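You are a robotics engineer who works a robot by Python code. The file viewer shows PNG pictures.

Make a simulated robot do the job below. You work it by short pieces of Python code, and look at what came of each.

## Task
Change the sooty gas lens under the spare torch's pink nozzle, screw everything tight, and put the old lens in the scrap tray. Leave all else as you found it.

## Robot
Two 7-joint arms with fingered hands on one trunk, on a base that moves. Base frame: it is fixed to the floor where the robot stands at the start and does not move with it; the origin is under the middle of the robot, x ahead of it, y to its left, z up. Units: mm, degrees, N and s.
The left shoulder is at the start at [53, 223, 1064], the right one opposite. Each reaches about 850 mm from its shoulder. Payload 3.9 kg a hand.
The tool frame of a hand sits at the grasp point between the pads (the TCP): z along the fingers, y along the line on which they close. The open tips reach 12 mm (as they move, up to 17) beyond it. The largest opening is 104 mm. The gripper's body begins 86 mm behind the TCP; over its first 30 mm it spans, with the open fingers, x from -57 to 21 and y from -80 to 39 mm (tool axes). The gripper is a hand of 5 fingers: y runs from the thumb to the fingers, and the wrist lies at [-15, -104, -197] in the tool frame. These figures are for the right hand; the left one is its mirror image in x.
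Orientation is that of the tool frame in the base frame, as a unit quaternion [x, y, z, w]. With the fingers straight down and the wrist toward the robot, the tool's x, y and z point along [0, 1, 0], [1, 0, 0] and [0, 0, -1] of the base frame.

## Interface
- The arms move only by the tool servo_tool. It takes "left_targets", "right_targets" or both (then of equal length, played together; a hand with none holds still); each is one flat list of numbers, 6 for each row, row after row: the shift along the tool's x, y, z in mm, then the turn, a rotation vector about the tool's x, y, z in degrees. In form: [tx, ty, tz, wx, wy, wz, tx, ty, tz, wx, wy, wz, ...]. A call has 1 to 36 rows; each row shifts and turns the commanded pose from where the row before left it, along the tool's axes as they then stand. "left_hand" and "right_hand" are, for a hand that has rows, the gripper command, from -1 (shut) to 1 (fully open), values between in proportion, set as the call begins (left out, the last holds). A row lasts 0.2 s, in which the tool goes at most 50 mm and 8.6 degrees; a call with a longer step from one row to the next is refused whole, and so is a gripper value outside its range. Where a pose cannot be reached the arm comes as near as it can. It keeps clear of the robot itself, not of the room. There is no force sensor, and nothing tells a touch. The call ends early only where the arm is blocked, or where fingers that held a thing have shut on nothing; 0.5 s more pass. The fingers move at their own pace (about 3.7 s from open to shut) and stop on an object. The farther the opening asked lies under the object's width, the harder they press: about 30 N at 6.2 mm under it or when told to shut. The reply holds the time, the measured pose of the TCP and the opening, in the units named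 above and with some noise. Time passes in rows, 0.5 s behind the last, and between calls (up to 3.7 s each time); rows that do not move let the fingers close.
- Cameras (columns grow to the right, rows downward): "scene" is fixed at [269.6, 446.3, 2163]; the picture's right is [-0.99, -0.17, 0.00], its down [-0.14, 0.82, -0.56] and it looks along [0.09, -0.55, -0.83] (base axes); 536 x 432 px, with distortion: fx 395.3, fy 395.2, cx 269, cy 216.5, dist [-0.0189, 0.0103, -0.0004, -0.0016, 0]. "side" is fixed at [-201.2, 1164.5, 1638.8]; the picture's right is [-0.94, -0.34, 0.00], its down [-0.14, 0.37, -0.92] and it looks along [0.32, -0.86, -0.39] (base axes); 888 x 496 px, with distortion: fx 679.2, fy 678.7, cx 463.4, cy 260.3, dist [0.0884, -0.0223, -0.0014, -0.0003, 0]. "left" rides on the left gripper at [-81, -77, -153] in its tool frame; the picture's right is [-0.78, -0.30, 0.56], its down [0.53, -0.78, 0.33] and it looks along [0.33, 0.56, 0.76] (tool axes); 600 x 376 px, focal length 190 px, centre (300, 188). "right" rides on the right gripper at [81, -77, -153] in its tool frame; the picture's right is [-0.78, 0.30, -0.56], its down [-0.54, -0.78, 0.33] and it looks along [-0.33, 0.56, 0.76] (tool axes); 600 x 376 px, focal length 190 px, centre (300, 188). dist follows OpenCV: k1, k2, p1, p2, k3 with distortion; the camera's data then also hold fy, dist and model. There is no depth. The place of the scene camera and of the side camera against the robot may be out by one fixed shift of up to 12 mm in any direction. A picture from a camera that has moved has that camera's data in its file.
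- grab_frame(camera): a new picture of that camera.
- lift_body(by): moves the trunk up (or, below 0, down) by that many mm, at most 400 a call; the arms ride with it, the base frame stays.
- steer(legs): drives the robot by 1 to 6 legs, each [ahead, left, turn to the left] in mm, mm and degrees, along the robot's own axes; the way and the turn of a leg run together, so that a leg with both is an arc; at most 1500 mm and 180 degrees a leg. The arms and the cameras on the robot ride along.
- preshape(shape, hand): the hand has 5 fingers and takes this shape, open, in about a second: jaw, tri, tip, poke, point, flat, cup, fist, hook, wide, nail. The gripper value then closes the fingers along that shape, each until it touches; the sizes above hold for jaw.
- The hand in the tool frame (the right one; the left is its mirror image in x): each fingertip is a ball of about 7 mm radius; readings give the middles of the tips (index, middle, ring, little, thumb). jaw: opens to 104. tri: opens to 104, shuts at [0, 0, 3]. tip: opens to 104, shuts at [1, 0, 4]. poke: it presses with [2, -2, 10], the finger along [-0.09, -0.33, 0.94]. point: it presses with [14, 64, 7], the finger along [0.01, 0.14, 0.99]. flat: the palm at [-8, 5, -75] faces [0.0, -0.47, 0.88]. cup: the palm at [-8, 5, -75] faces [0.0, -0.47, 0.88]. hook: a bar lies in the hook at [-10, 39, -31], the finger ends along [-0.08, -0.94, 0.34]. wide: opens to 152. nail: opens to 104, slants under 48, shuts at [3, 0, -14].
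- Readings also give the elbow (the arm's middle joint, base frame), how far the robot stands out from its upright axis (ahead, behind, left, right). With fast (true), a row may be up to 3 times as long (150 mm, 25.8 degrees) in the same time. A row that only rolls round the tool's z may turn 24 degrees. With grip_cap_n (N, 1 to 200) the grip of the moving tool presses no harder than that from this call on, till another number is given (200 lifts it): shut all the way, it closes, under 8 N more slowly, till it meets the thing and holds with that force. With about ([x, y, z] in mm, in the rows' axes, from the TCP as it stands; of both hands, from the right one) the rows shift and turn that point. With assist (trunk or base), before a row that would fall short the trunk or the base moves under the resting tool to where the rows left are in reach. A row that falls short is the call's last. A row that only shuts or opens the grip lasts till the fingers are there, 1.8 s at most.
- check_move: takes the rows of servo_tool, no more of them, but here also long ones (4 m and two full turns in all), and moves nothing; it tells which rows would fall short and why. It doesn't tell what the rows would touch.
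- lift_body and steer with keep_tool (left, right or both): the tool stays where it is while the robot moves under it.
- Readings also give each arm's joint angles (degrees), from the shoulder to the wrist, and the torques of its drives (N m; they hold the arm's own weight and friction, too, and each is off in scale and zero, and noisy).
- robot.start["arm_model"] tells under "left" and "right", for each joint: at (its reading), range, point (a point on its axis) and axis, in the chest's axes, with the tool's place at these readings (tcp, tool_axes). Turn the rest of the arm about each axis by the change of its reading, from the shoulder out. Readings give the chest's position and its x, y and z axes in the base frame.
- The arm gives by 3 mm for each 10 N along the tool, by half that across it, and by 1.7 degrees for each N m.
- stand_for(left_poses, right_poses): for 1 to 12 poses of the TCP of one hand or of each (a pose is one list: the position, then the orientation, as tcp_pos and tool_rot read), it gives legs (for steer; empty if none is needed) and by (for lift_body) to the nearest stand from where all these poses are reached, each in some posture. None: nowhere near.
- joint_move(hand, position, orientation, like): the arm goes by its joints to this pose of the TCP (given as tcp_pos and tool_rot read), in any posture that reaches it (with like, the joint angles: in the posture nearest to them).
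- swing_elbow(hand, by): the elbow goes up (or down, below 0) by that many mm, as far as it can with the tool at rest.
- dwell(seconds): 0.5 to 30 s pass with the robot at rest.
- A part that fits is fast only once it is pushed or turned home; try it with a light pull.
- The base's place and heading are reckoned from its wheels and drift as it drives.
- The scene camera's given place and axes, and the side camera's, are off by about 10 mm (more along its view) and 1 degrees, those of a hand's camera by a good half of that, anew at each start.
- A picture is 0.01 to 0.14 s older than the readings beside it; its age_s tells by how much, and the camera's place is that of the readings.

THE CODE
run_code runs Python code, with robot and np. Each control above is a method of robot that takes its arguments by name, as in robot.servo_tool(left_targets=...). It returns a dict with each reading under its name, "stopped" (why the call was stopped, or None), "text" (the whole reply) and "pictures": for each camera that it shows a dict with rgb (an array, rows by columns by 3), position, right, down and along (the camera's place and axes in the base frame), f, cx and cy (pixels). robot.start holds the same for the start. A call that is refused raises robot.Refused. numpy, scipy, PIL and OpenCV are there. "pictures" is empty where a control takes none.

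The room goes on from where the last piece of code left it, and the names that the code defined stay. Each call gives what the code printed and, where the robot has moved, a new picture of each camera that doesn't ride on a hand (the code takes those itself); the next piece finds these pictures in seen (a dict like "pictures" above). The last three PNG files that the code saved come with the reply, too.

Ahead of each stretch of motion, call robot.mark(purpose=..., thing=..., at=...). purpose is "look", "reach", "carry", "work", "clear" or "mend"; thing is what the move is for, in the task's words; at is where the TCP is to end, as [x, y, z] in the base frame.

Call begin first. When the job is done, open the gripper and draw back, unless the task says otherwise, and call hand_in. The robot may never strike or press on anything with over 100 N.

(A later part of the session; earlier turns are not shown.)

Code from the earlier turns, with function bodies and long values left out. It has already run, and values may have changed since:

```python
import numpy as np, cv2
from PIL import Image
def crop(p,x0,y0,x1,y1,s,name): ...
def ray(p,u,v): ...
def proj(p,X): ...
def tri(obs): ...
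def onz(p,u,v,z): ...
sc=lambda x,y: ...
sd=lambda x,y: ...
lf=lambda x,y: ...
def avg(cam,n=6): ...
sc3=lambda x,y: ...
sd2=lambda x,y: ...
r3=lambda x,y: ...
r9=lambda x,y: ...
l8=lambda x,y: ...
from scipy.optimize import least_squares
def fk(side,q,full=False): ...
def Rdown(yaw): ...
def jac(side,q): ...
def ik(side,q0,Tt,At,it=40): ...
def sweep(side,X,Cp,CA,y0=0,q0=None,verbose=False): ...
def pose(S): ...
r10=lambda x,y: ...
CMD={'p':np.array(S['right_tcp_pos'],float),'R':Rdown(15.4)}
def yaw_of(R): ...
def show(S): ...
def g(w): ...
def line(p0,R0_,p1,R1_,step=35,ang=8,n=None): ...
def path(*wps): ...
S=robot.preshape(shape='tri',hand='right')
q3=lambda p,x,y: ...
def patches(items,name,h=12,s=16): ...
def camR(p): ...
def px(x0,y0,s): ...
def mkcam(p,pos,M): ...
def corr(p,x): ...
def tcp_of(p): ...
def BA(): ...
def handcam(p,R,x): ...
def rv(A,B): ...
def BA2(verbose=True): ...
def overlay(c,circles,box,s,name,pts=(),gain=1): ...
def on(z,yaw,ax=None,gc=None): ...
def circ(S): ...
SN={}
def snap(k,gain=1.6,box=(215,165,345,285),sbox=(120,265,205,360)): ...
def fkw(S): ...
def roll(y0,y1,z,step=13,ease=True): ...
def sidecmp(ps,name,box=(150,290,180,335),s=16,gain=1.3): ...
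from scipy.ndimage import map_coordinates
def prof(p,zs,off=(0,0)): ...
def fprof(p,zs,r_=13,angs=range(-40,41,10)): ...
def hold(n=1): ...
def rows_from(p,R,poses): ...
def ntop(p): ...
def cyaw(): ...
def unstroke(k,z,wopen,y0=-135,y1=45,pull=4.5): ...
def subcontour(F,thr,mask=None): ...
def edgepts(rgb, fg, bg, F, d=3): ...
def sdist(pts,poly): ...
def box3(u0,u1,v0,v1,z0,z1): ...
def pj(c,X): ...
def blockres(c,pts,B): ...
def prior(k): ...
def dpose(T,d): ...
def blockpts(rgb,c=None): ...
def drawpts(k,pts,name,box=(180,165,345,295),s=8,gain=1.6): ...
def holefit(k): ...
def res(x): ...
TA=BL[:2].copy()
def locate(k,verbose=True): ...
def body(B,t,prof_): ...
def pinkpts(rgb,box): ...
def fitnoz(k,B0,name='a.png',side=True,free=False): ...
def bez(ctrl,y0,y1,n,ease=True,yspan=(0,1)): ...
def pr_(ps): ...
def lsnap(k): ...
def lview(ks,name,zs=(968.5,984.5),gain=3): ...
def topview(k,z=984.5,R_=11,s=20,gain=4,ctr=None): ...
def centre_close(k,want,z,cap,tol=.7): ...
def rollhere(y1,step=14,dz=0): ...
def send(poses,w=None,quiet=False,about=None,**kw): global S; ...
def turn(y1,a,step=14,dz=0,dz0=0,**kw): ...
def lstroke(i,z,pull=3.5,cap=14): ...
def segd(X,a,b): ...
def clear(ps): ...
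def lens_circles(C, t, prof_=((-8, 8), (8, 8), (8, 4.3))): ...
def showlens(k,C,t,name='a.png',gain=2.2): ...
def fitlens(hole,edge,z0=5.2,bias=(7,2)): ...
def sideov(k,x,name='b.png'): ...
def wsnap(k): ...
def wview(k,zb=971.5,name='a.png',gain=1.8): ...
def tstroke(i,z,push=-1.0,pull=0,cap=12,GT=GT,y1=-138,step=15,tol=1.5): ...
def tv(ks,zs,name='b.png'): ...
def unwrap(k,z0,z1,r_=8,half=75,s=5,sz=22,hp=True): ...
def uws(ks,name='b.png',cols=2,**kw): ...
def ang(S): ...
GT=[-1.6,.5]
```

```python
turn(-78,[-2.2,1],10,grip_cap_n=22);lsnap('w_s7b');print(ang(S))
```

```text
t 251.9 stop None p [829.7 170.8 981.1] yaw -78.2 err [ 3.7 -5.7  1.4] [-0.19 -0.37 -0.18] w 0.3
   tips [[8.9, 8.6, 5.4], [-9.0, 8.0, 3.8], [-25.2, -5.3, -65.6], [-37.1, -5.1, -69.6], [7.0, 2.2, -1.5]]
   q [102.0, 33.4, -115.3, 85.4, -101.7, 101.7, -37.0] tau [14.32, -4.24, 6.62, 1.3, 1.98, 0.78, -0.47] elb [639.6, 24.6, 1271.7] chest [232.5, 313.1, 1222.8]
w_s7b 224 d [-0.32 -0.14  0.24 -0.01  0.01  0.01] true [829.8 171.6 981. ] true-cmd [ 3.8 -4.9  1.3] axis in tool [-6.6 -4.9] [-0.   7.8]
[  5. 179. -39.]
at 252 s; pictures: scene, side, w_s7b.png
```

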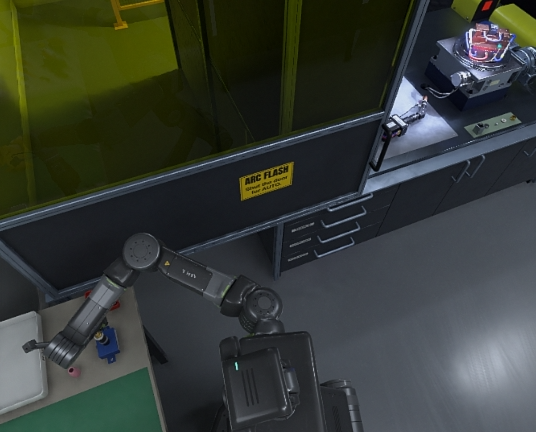

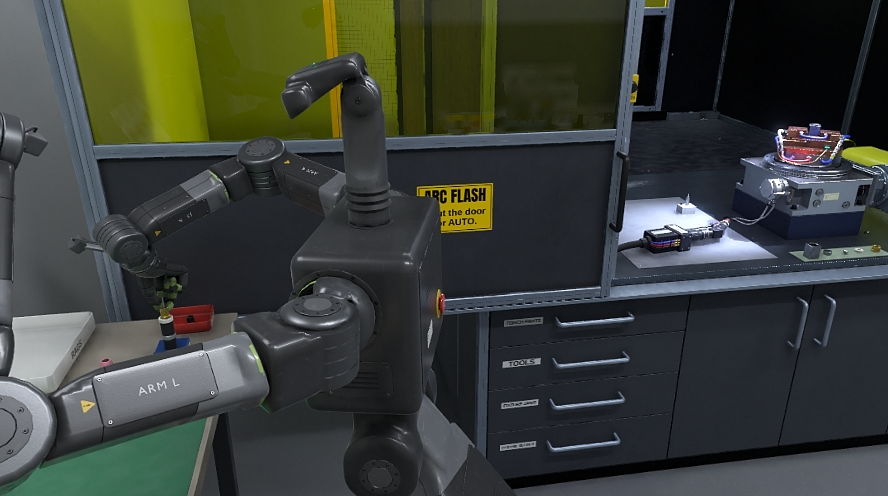

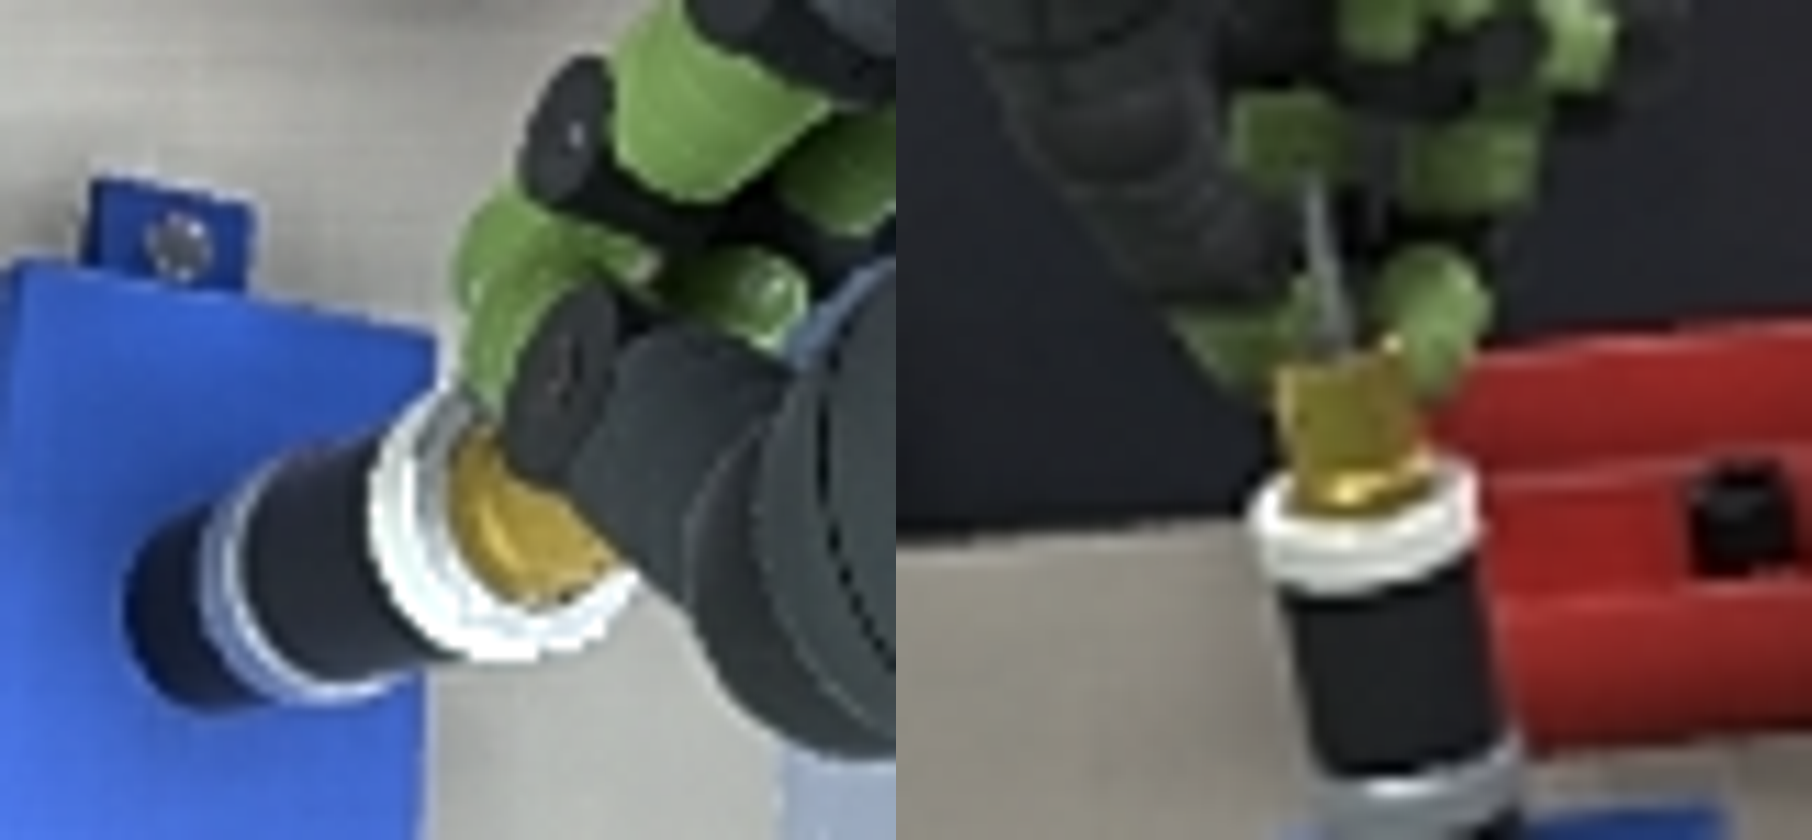

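```python
robot.mark(purpose='mend',thing='new gas lens',at=[822.4,175.1,980.5])
GT=[0,.7]
send(hold(),w=28);lsnap('w_o7')
assert S['right_gripper_width']>22
turn(42,GT,20,dz0=np.r_[824.3,175.4,979.7]-CMD['p']-CMD['R']@np.r_[GT,0],quiet=True)
centre_close('w_b8',GT,980.5,15,tol=.8);lsnap('w_g8');print(ang(S))
```

```text
t 253.5 stop None p [824.  176.1 980.4] yaw -77.7 err [-2.  -0.4  0.7] [-0.02  0.23  0.29] w 28.8
   tips [[9.0, 21.5, 2.9], [-8.3, 20.5, 3.9], [-24.7, -5.8, -56.0], [-35.8, -7.8, -62.4], [-0.4, -22.5, 2.6]]
   q [101.9, 33.2, -115.3, 85.4, -101.0, 101.7, -37.3] tau [16.71, -0.4, 6.01, -1.57, -0.39, 0.6, -0.07] elb [640.1, 24.7, 1269.0] chest [231.8, 314.1, 1221.3]
w_o7 207 d [ 0.85 -0.6  -0.12 -0.01 -0.02  0.  ] true [824.9 175.8 980. ] true-cmd [-1.2 -0.6  0.3] axis in tool [-2.6  0.2] [1.6 0.1]
w_b8 158 d [ 0.35  0.42  0.1   0.   -0.01  0.01] true [822.2 174.7 980.8] true-cmd [-1.6 -0.2  1.1] axis in tool [0.2 0.3] [1.5 0.4]
  correction [-0.4 -0.1 -0.3]
  grip 257.4 6.1 [[9.1, 10.0, 3.8], [-9.2, 9.6, 3.3], [0.2, -12.5, 2.9], [-25.0, -7.8, -60.3]] (array([0.2, 0.5]), np.float64(13.0))
w_g8 181 d [ 0.2  -0.01  0.1  -0.01 -0.01  0.02] true [821.7 174.3 980.8] true-cmd [-2.  -0.7  1.1] axis in tool [0.2 1. ] [0.2 0.5]
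[ 47. 136. -90.]
at 257 s; pictures: scene, side, w_o7.png, w_b8.png, w_g8.png
```

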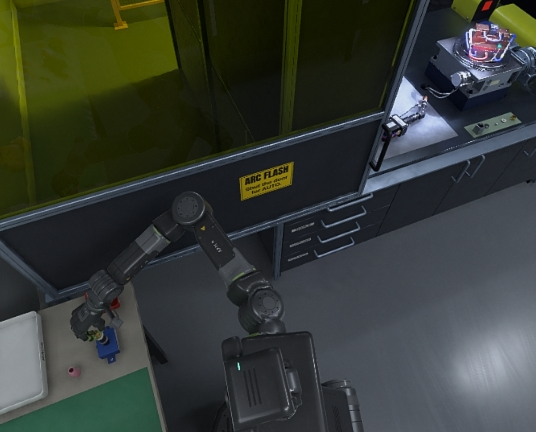

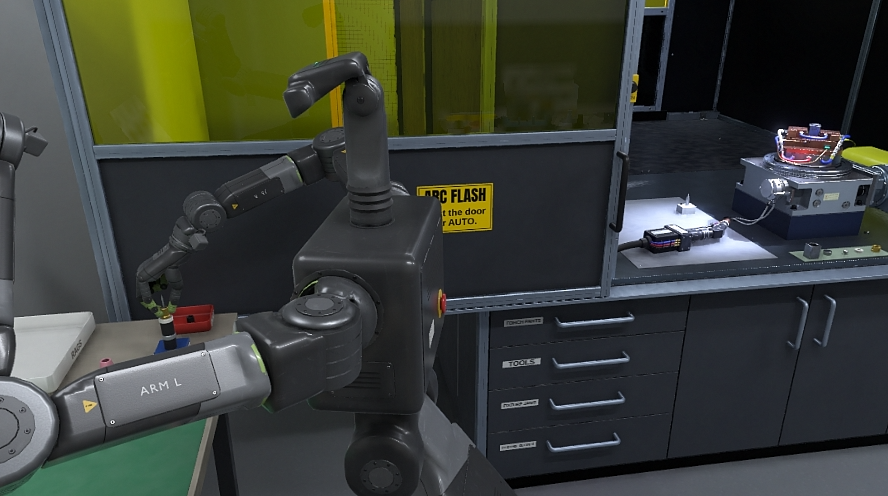

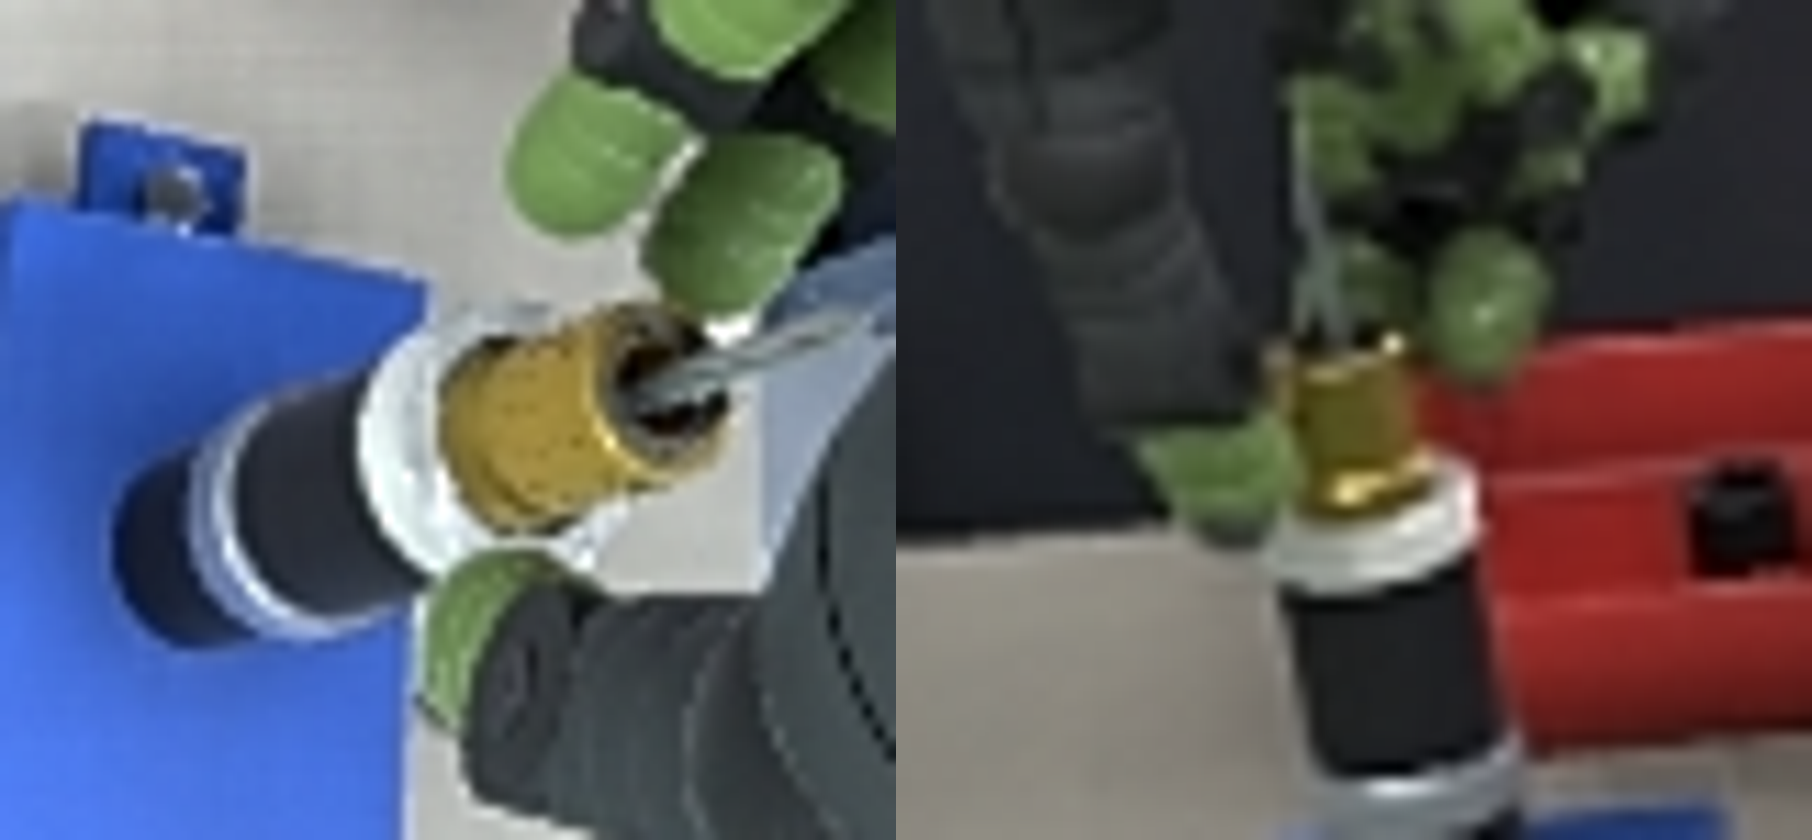

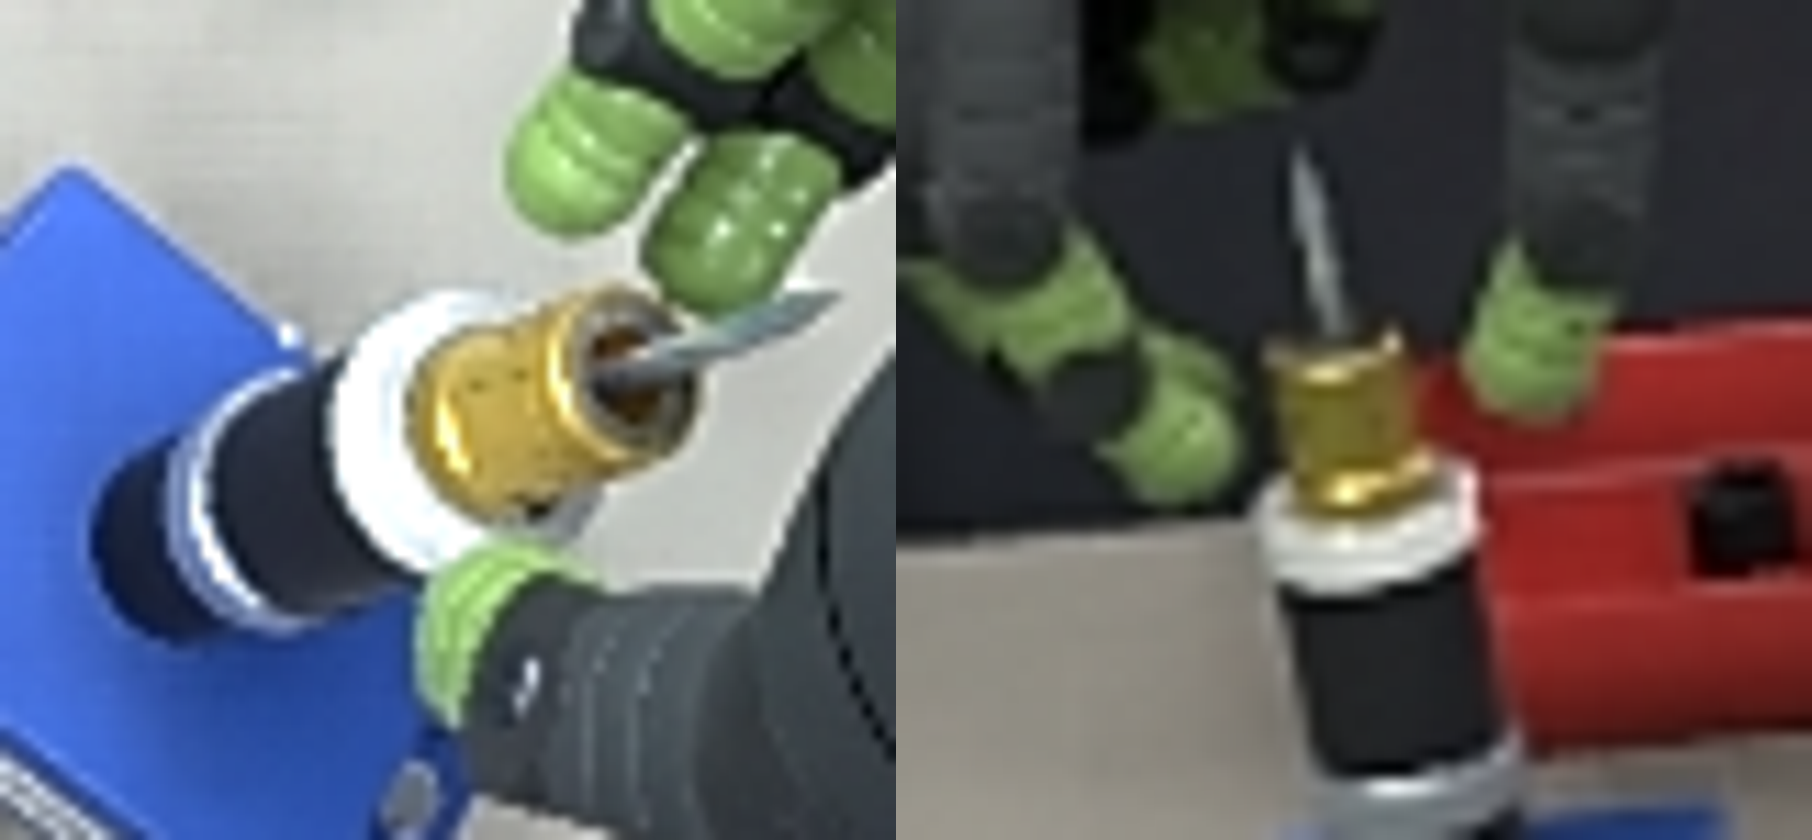

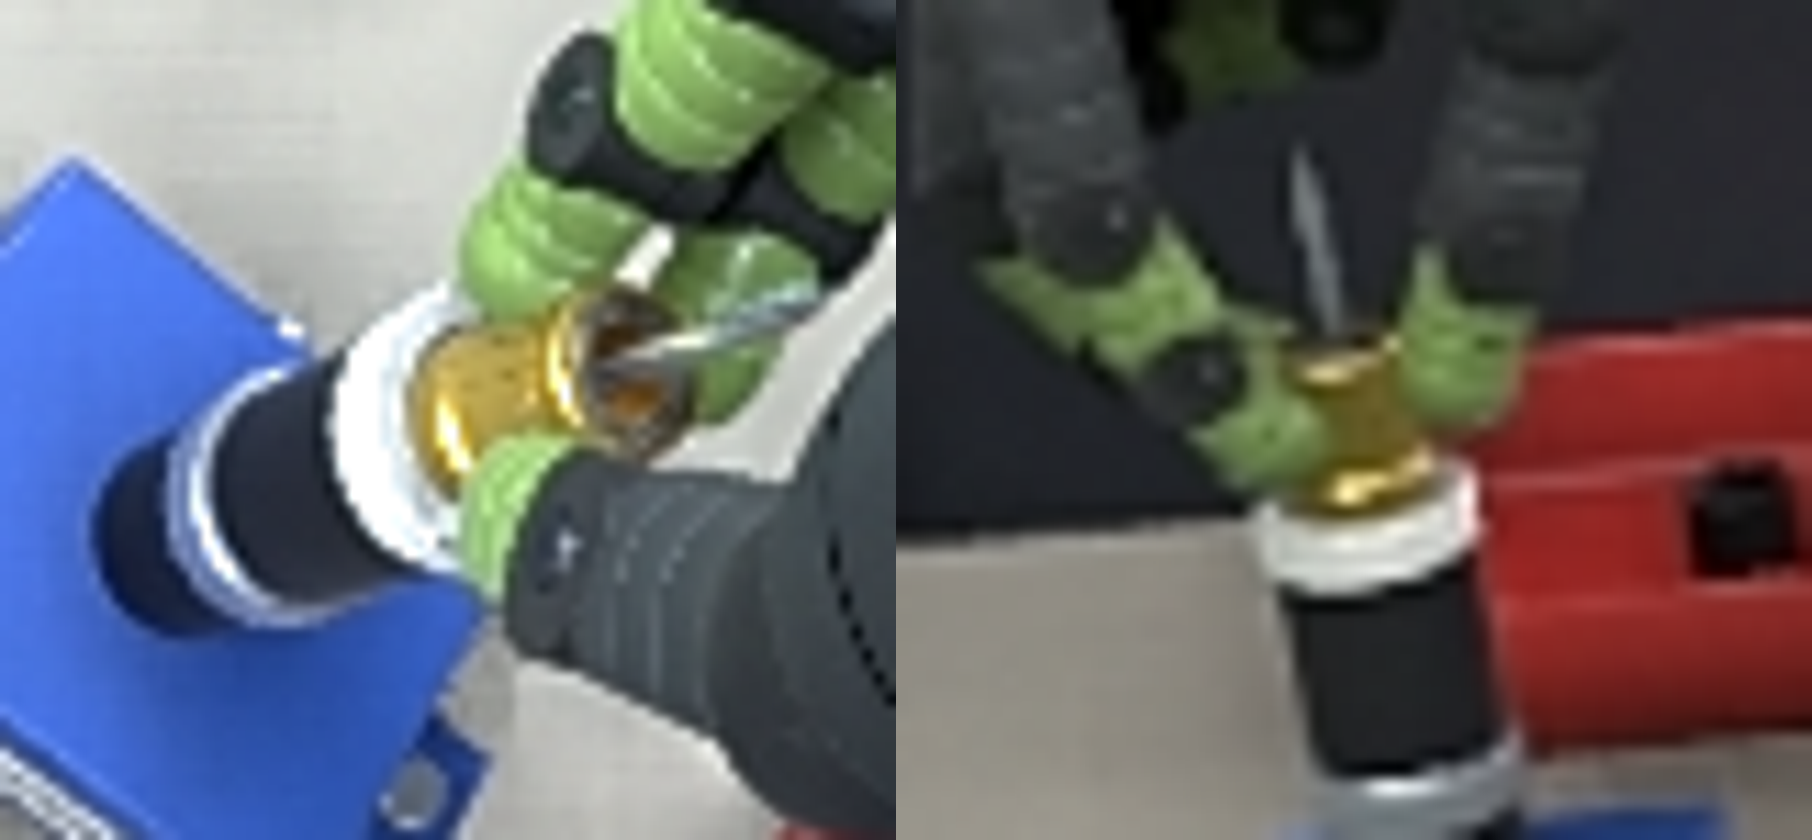

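```python
robot.mark(purpose='work',thing='new gas lens',at=[822.4,175.1,980.5])
turn(2,GT,8);lsnap('w_s8a');print(ang(S))
uws([('w_b7',968.5),('w_o7',968.5),('w_b8',968.5),('w_s7a',968.5),('w_g8',968.5),('w_s8a',968.5)])
```

```text
t 259.1 stop None p [820.4 175.4 979.6] yaw 2.1 err [-3.2  0.  -0.1] [-0.    0.16  0.11] w 6.0
   tips [[10.2, 8.4, 3.3], [-7.7, 11.1, 4.0], [-25.0, -5.9, -65.0], [-36.5, -5.7, -71.5], [-4.3, -11.5, 2.7]]
   q [107.4, 57.1, -119.5, 109.9, -124.6, 60.0, -101.0] tau [13.22, -2.01, 6.46, -2.36, -0.88, 0.36, -0.09] elb [577.8, -100.8, 1267.8] chest [230.3, 313.2, 1223.1]
w_s8a 139 d [ 0.74  0.23 -0.04  0.01 -0.02 -0.  ] true [820.9 176.  980. ] true-cmd [-2.7  0.6  0.3] axis in tool [-1.   1.4] [-0.1  0.7]
[  37.  126. -109.]
at 259 s; pictures: scene, side, w_s8a.png, b.png
```

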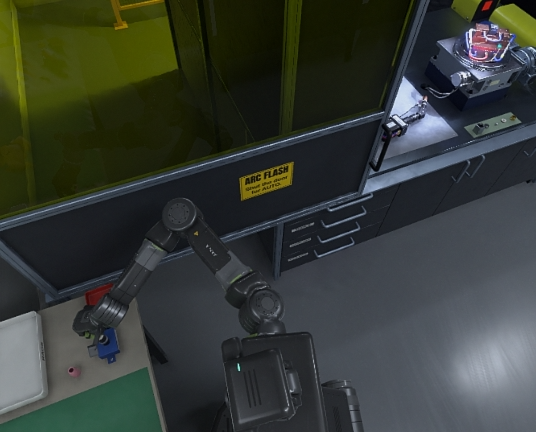

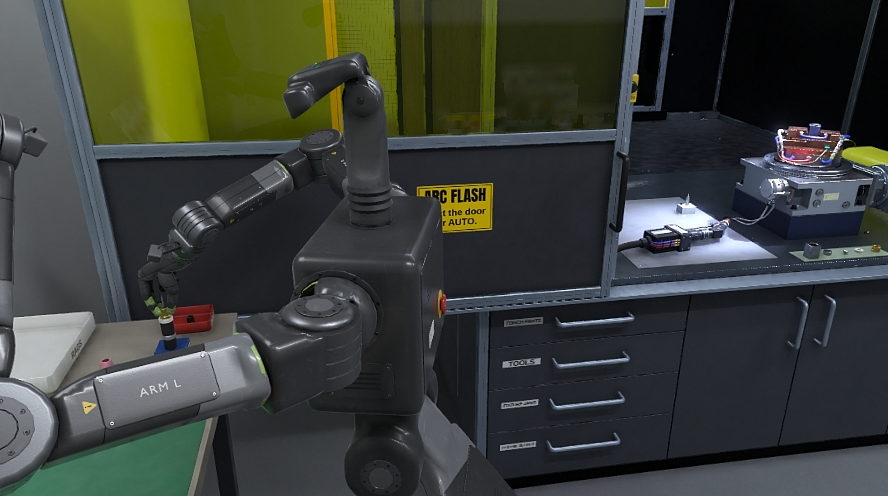

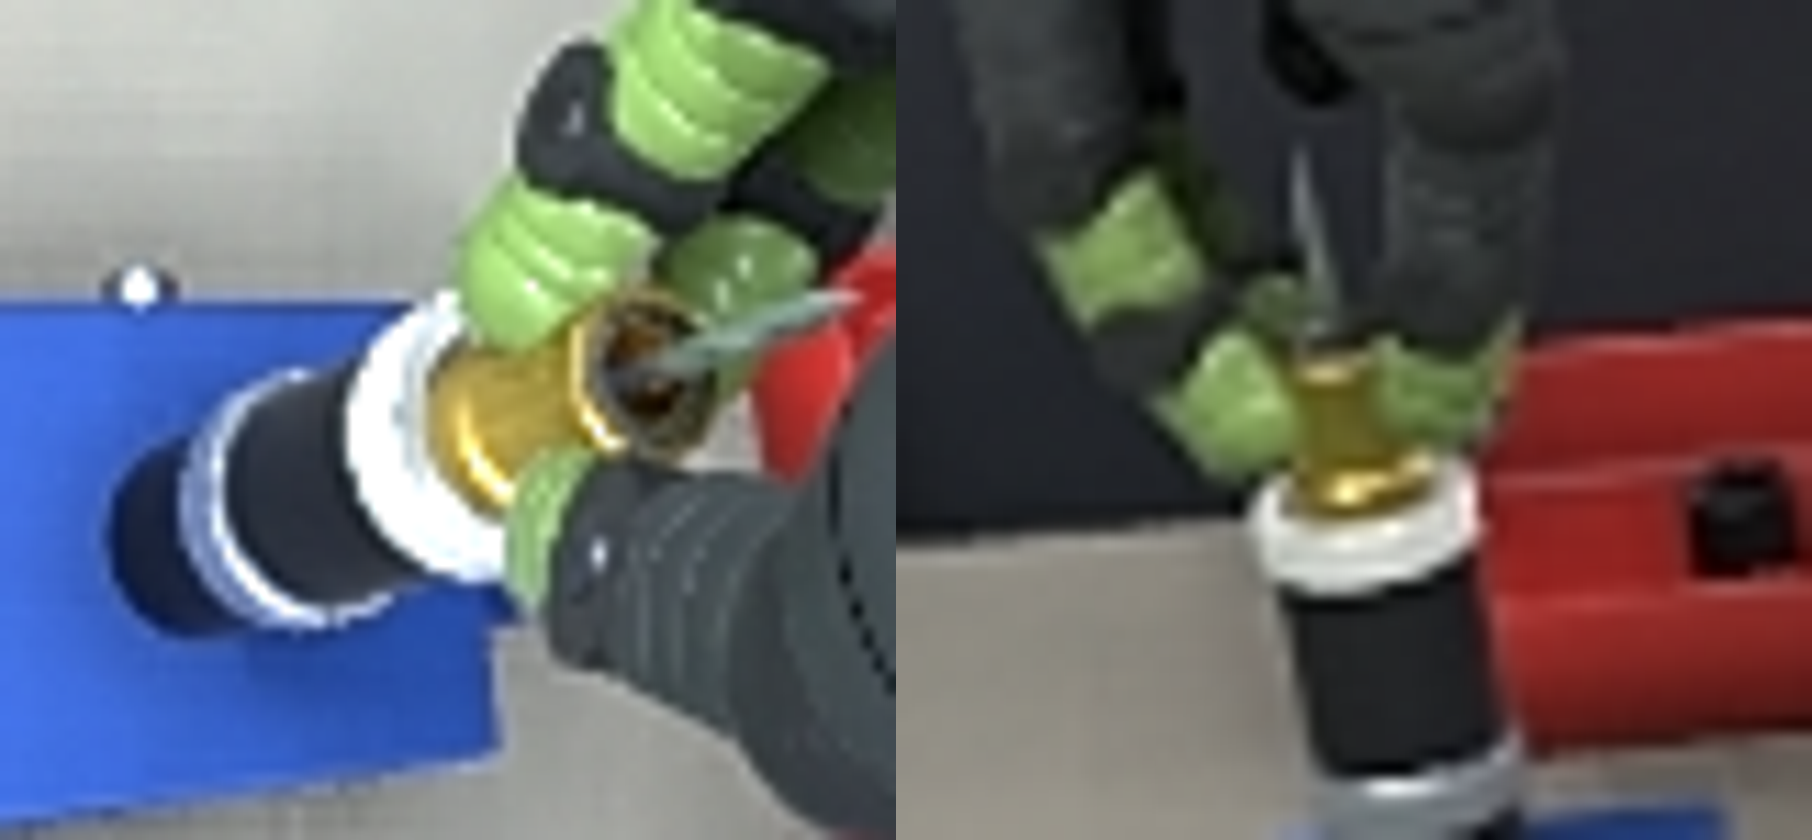

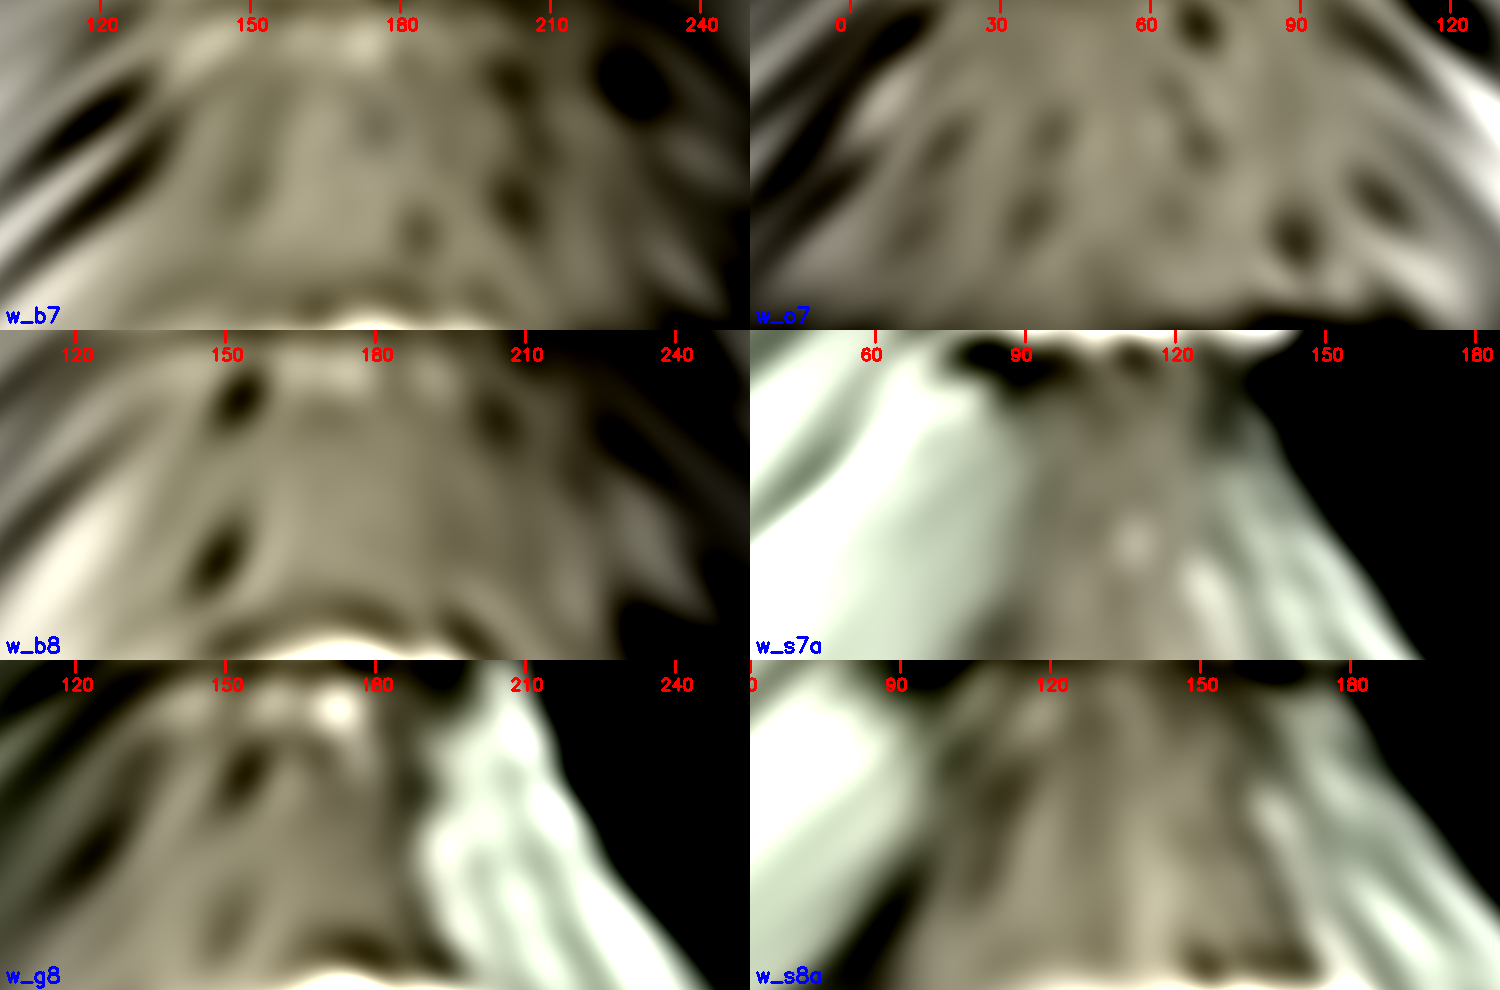

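```python
turn(-48,GT,8);lsnap('w_s8b');print(ang(S))
```

```text
t 261.1 stop None p [825.6 174.5 981.1] yaw -47.9 err [ 1.8 -1.4  1.4] [-0.13 -0.3   0.09] w 4.4
   tips [[8.8, 9.1, 3.9], [-7.8, 9.0, 3.8], [-25.0, -5.9, -65.0], [-36.5, -5.7, -71.5], [10.6, 2.6, -0.5]]
   q [103.9, 41.7, -115.9, 99.9, -115.3, 91.0, -56.7] tau [13.19, -1.54, 5.27, 0.81, 1.26, 1.38, -0.44] elb [623.5, -22.3, 1270.1] chest [232.5, 313.3, 1222.6]
w_s8b 239 d [ 0.91  0.76 -0.04  0.01 -0.02 -0.02] true [826.8 175.4 980.9] true-cmd [ 3.  -0.6  1.2] axis in tool [-3.5 -2.8] [0.5 3.3]
[ 35. 146.  -4.]
at 261 s; pictures: scene, side, w_s8b.png
```

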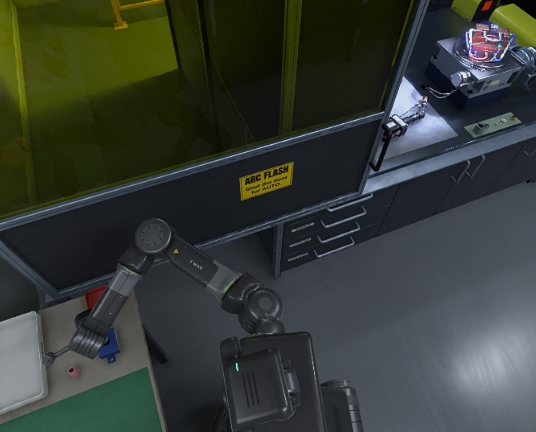

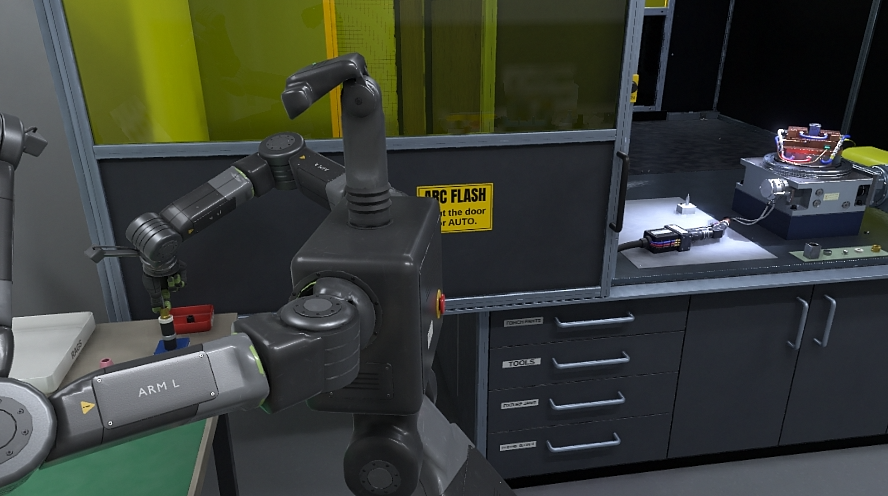

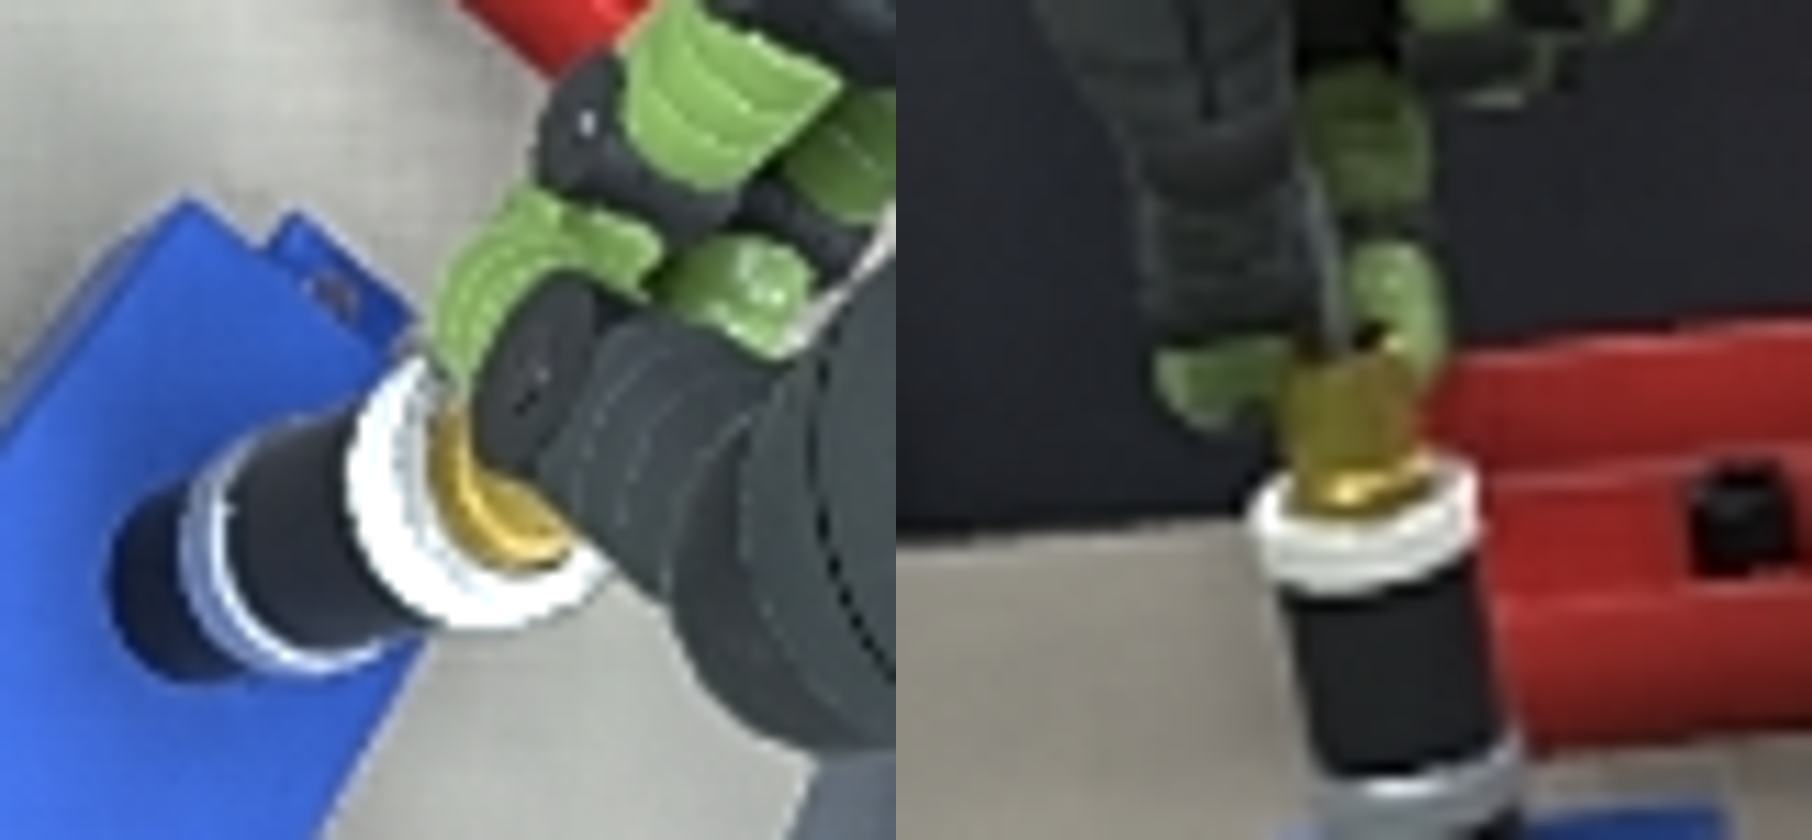

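```python
send(hold(),w=28);lsnap('w_o8')
SN['w_o8']['h']['rgb']=avg('right',20)['rgb'];locate('w_o8')
def refine(k,zb):
    # shift the camera so that the white ring / collar edge fits the model
    c=SN[k]['cam'];rgb=c['rgb'];a0_=np.arctan2(*(c['position'][:2]-TA)[::-1]);pts=[]
    F=rgb[...,2]
    for a in a0_+np.radians(np.arange(-85,86,5)):
        rr=np.arange(7.5,11.5,.05);uv=pj(c,np.c_[TA[0]+rr*np.cos(a),TA[1]+rr*np.sin(a),963+0*rr]);v=map_coordinates(F,[uv[:,1],uv[:,0]],order=3);pts.append(uv[np.gradient(v).argmax()])
    pts=np.array(pts);s=least_squares(lambda x:sdist(pts,pj(c,np.vstack(body(np.r_[TA,963],(0,0),[(0,x[2]),(2,x[2])])))+x[:2]),[0,0,9.3],loss='cauchy',f_scale=.2)
    c2=dict(c);c2['cx']=c['cx']+s.x[0];c2['cy']=c['cy']+s.x[1];SN[k+'r']=dict(SN[k]);SN[k+'r']['cam']=c2;print(k,s.x.round(2))
for k in ('w_b6','w_b7','w_o7','w_b8','w_o8','l_o1','l_at','l_b2'): refine(k,968.5)
uws([('w_b7r',968.5),('w_o7r',968.5),('w_b8r',968.5),('w_o8r',968.5)],r_=8.3)
Image.fromarray(np.hstack([wview(k,968.5,None,g_)[100:700,100:950] for k,g_ in (('l_o1r',2.5),('w_b8r',1.8))])).save('a.png')
```

```text
t 262.6 stop None p [822.1 175.3 980.1] yaw -47.7 err [-1.7 -0.6  0.4] [-0.08  0.21  0.35] w 27.2
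   tips [[8.8, 20.9, 4.8], [-9.1, 21.7, 4.0], [-24.7, -6.8, -54.4], [-35.8, -8.5, -61.8], [-0.4, -22.2, 3.8]]
   q [103.9, 41.6, -116.0, 100.0, -114.9, 91.0, -57.1] tau [15.3, -0.93, 5.93, -1.18, -0.68, 0.52, -0.13] elb [623.5, -22.3, 1270.1] chest [231.6, 314.3, 1222.8]
w_o8 238 d [ 0.43  0.27  0.03 -0.   -0.01 -0.03] true [822.8 175.6 979.6] true-cmd [-1.1 -0.3 -0.1] axis in tool [-0.7  0.1] [-1.1  0.5]
w_o8 235 d [ 0.43  0.26  0.03 -0.   -0.01 -0.02] true [822.8 175.6 979.6] true-cmd [-1.1 -0.3 -0.1] axis in tool [-0.7  0.1] [-1.1  0.5]
w_b6 [-0.35  0.01  9.51]
w_b7 [-0.57 -0.17  9.4 ]
w_o7 [ 0.31 -0.44  9.89]
w_b8 [-0.3  -0.15  9.6 ]
w_o8 [-0.28 -0.04  9.62]
l_o1 [-0.29 -0.03  9.66]
l_at [-0.08 -0.77  9.76]
l_b2 [ 0.19 -0.28  9.97]
at 263 s; pictures: scene, side, w_o8.png, b.png, a.png
```

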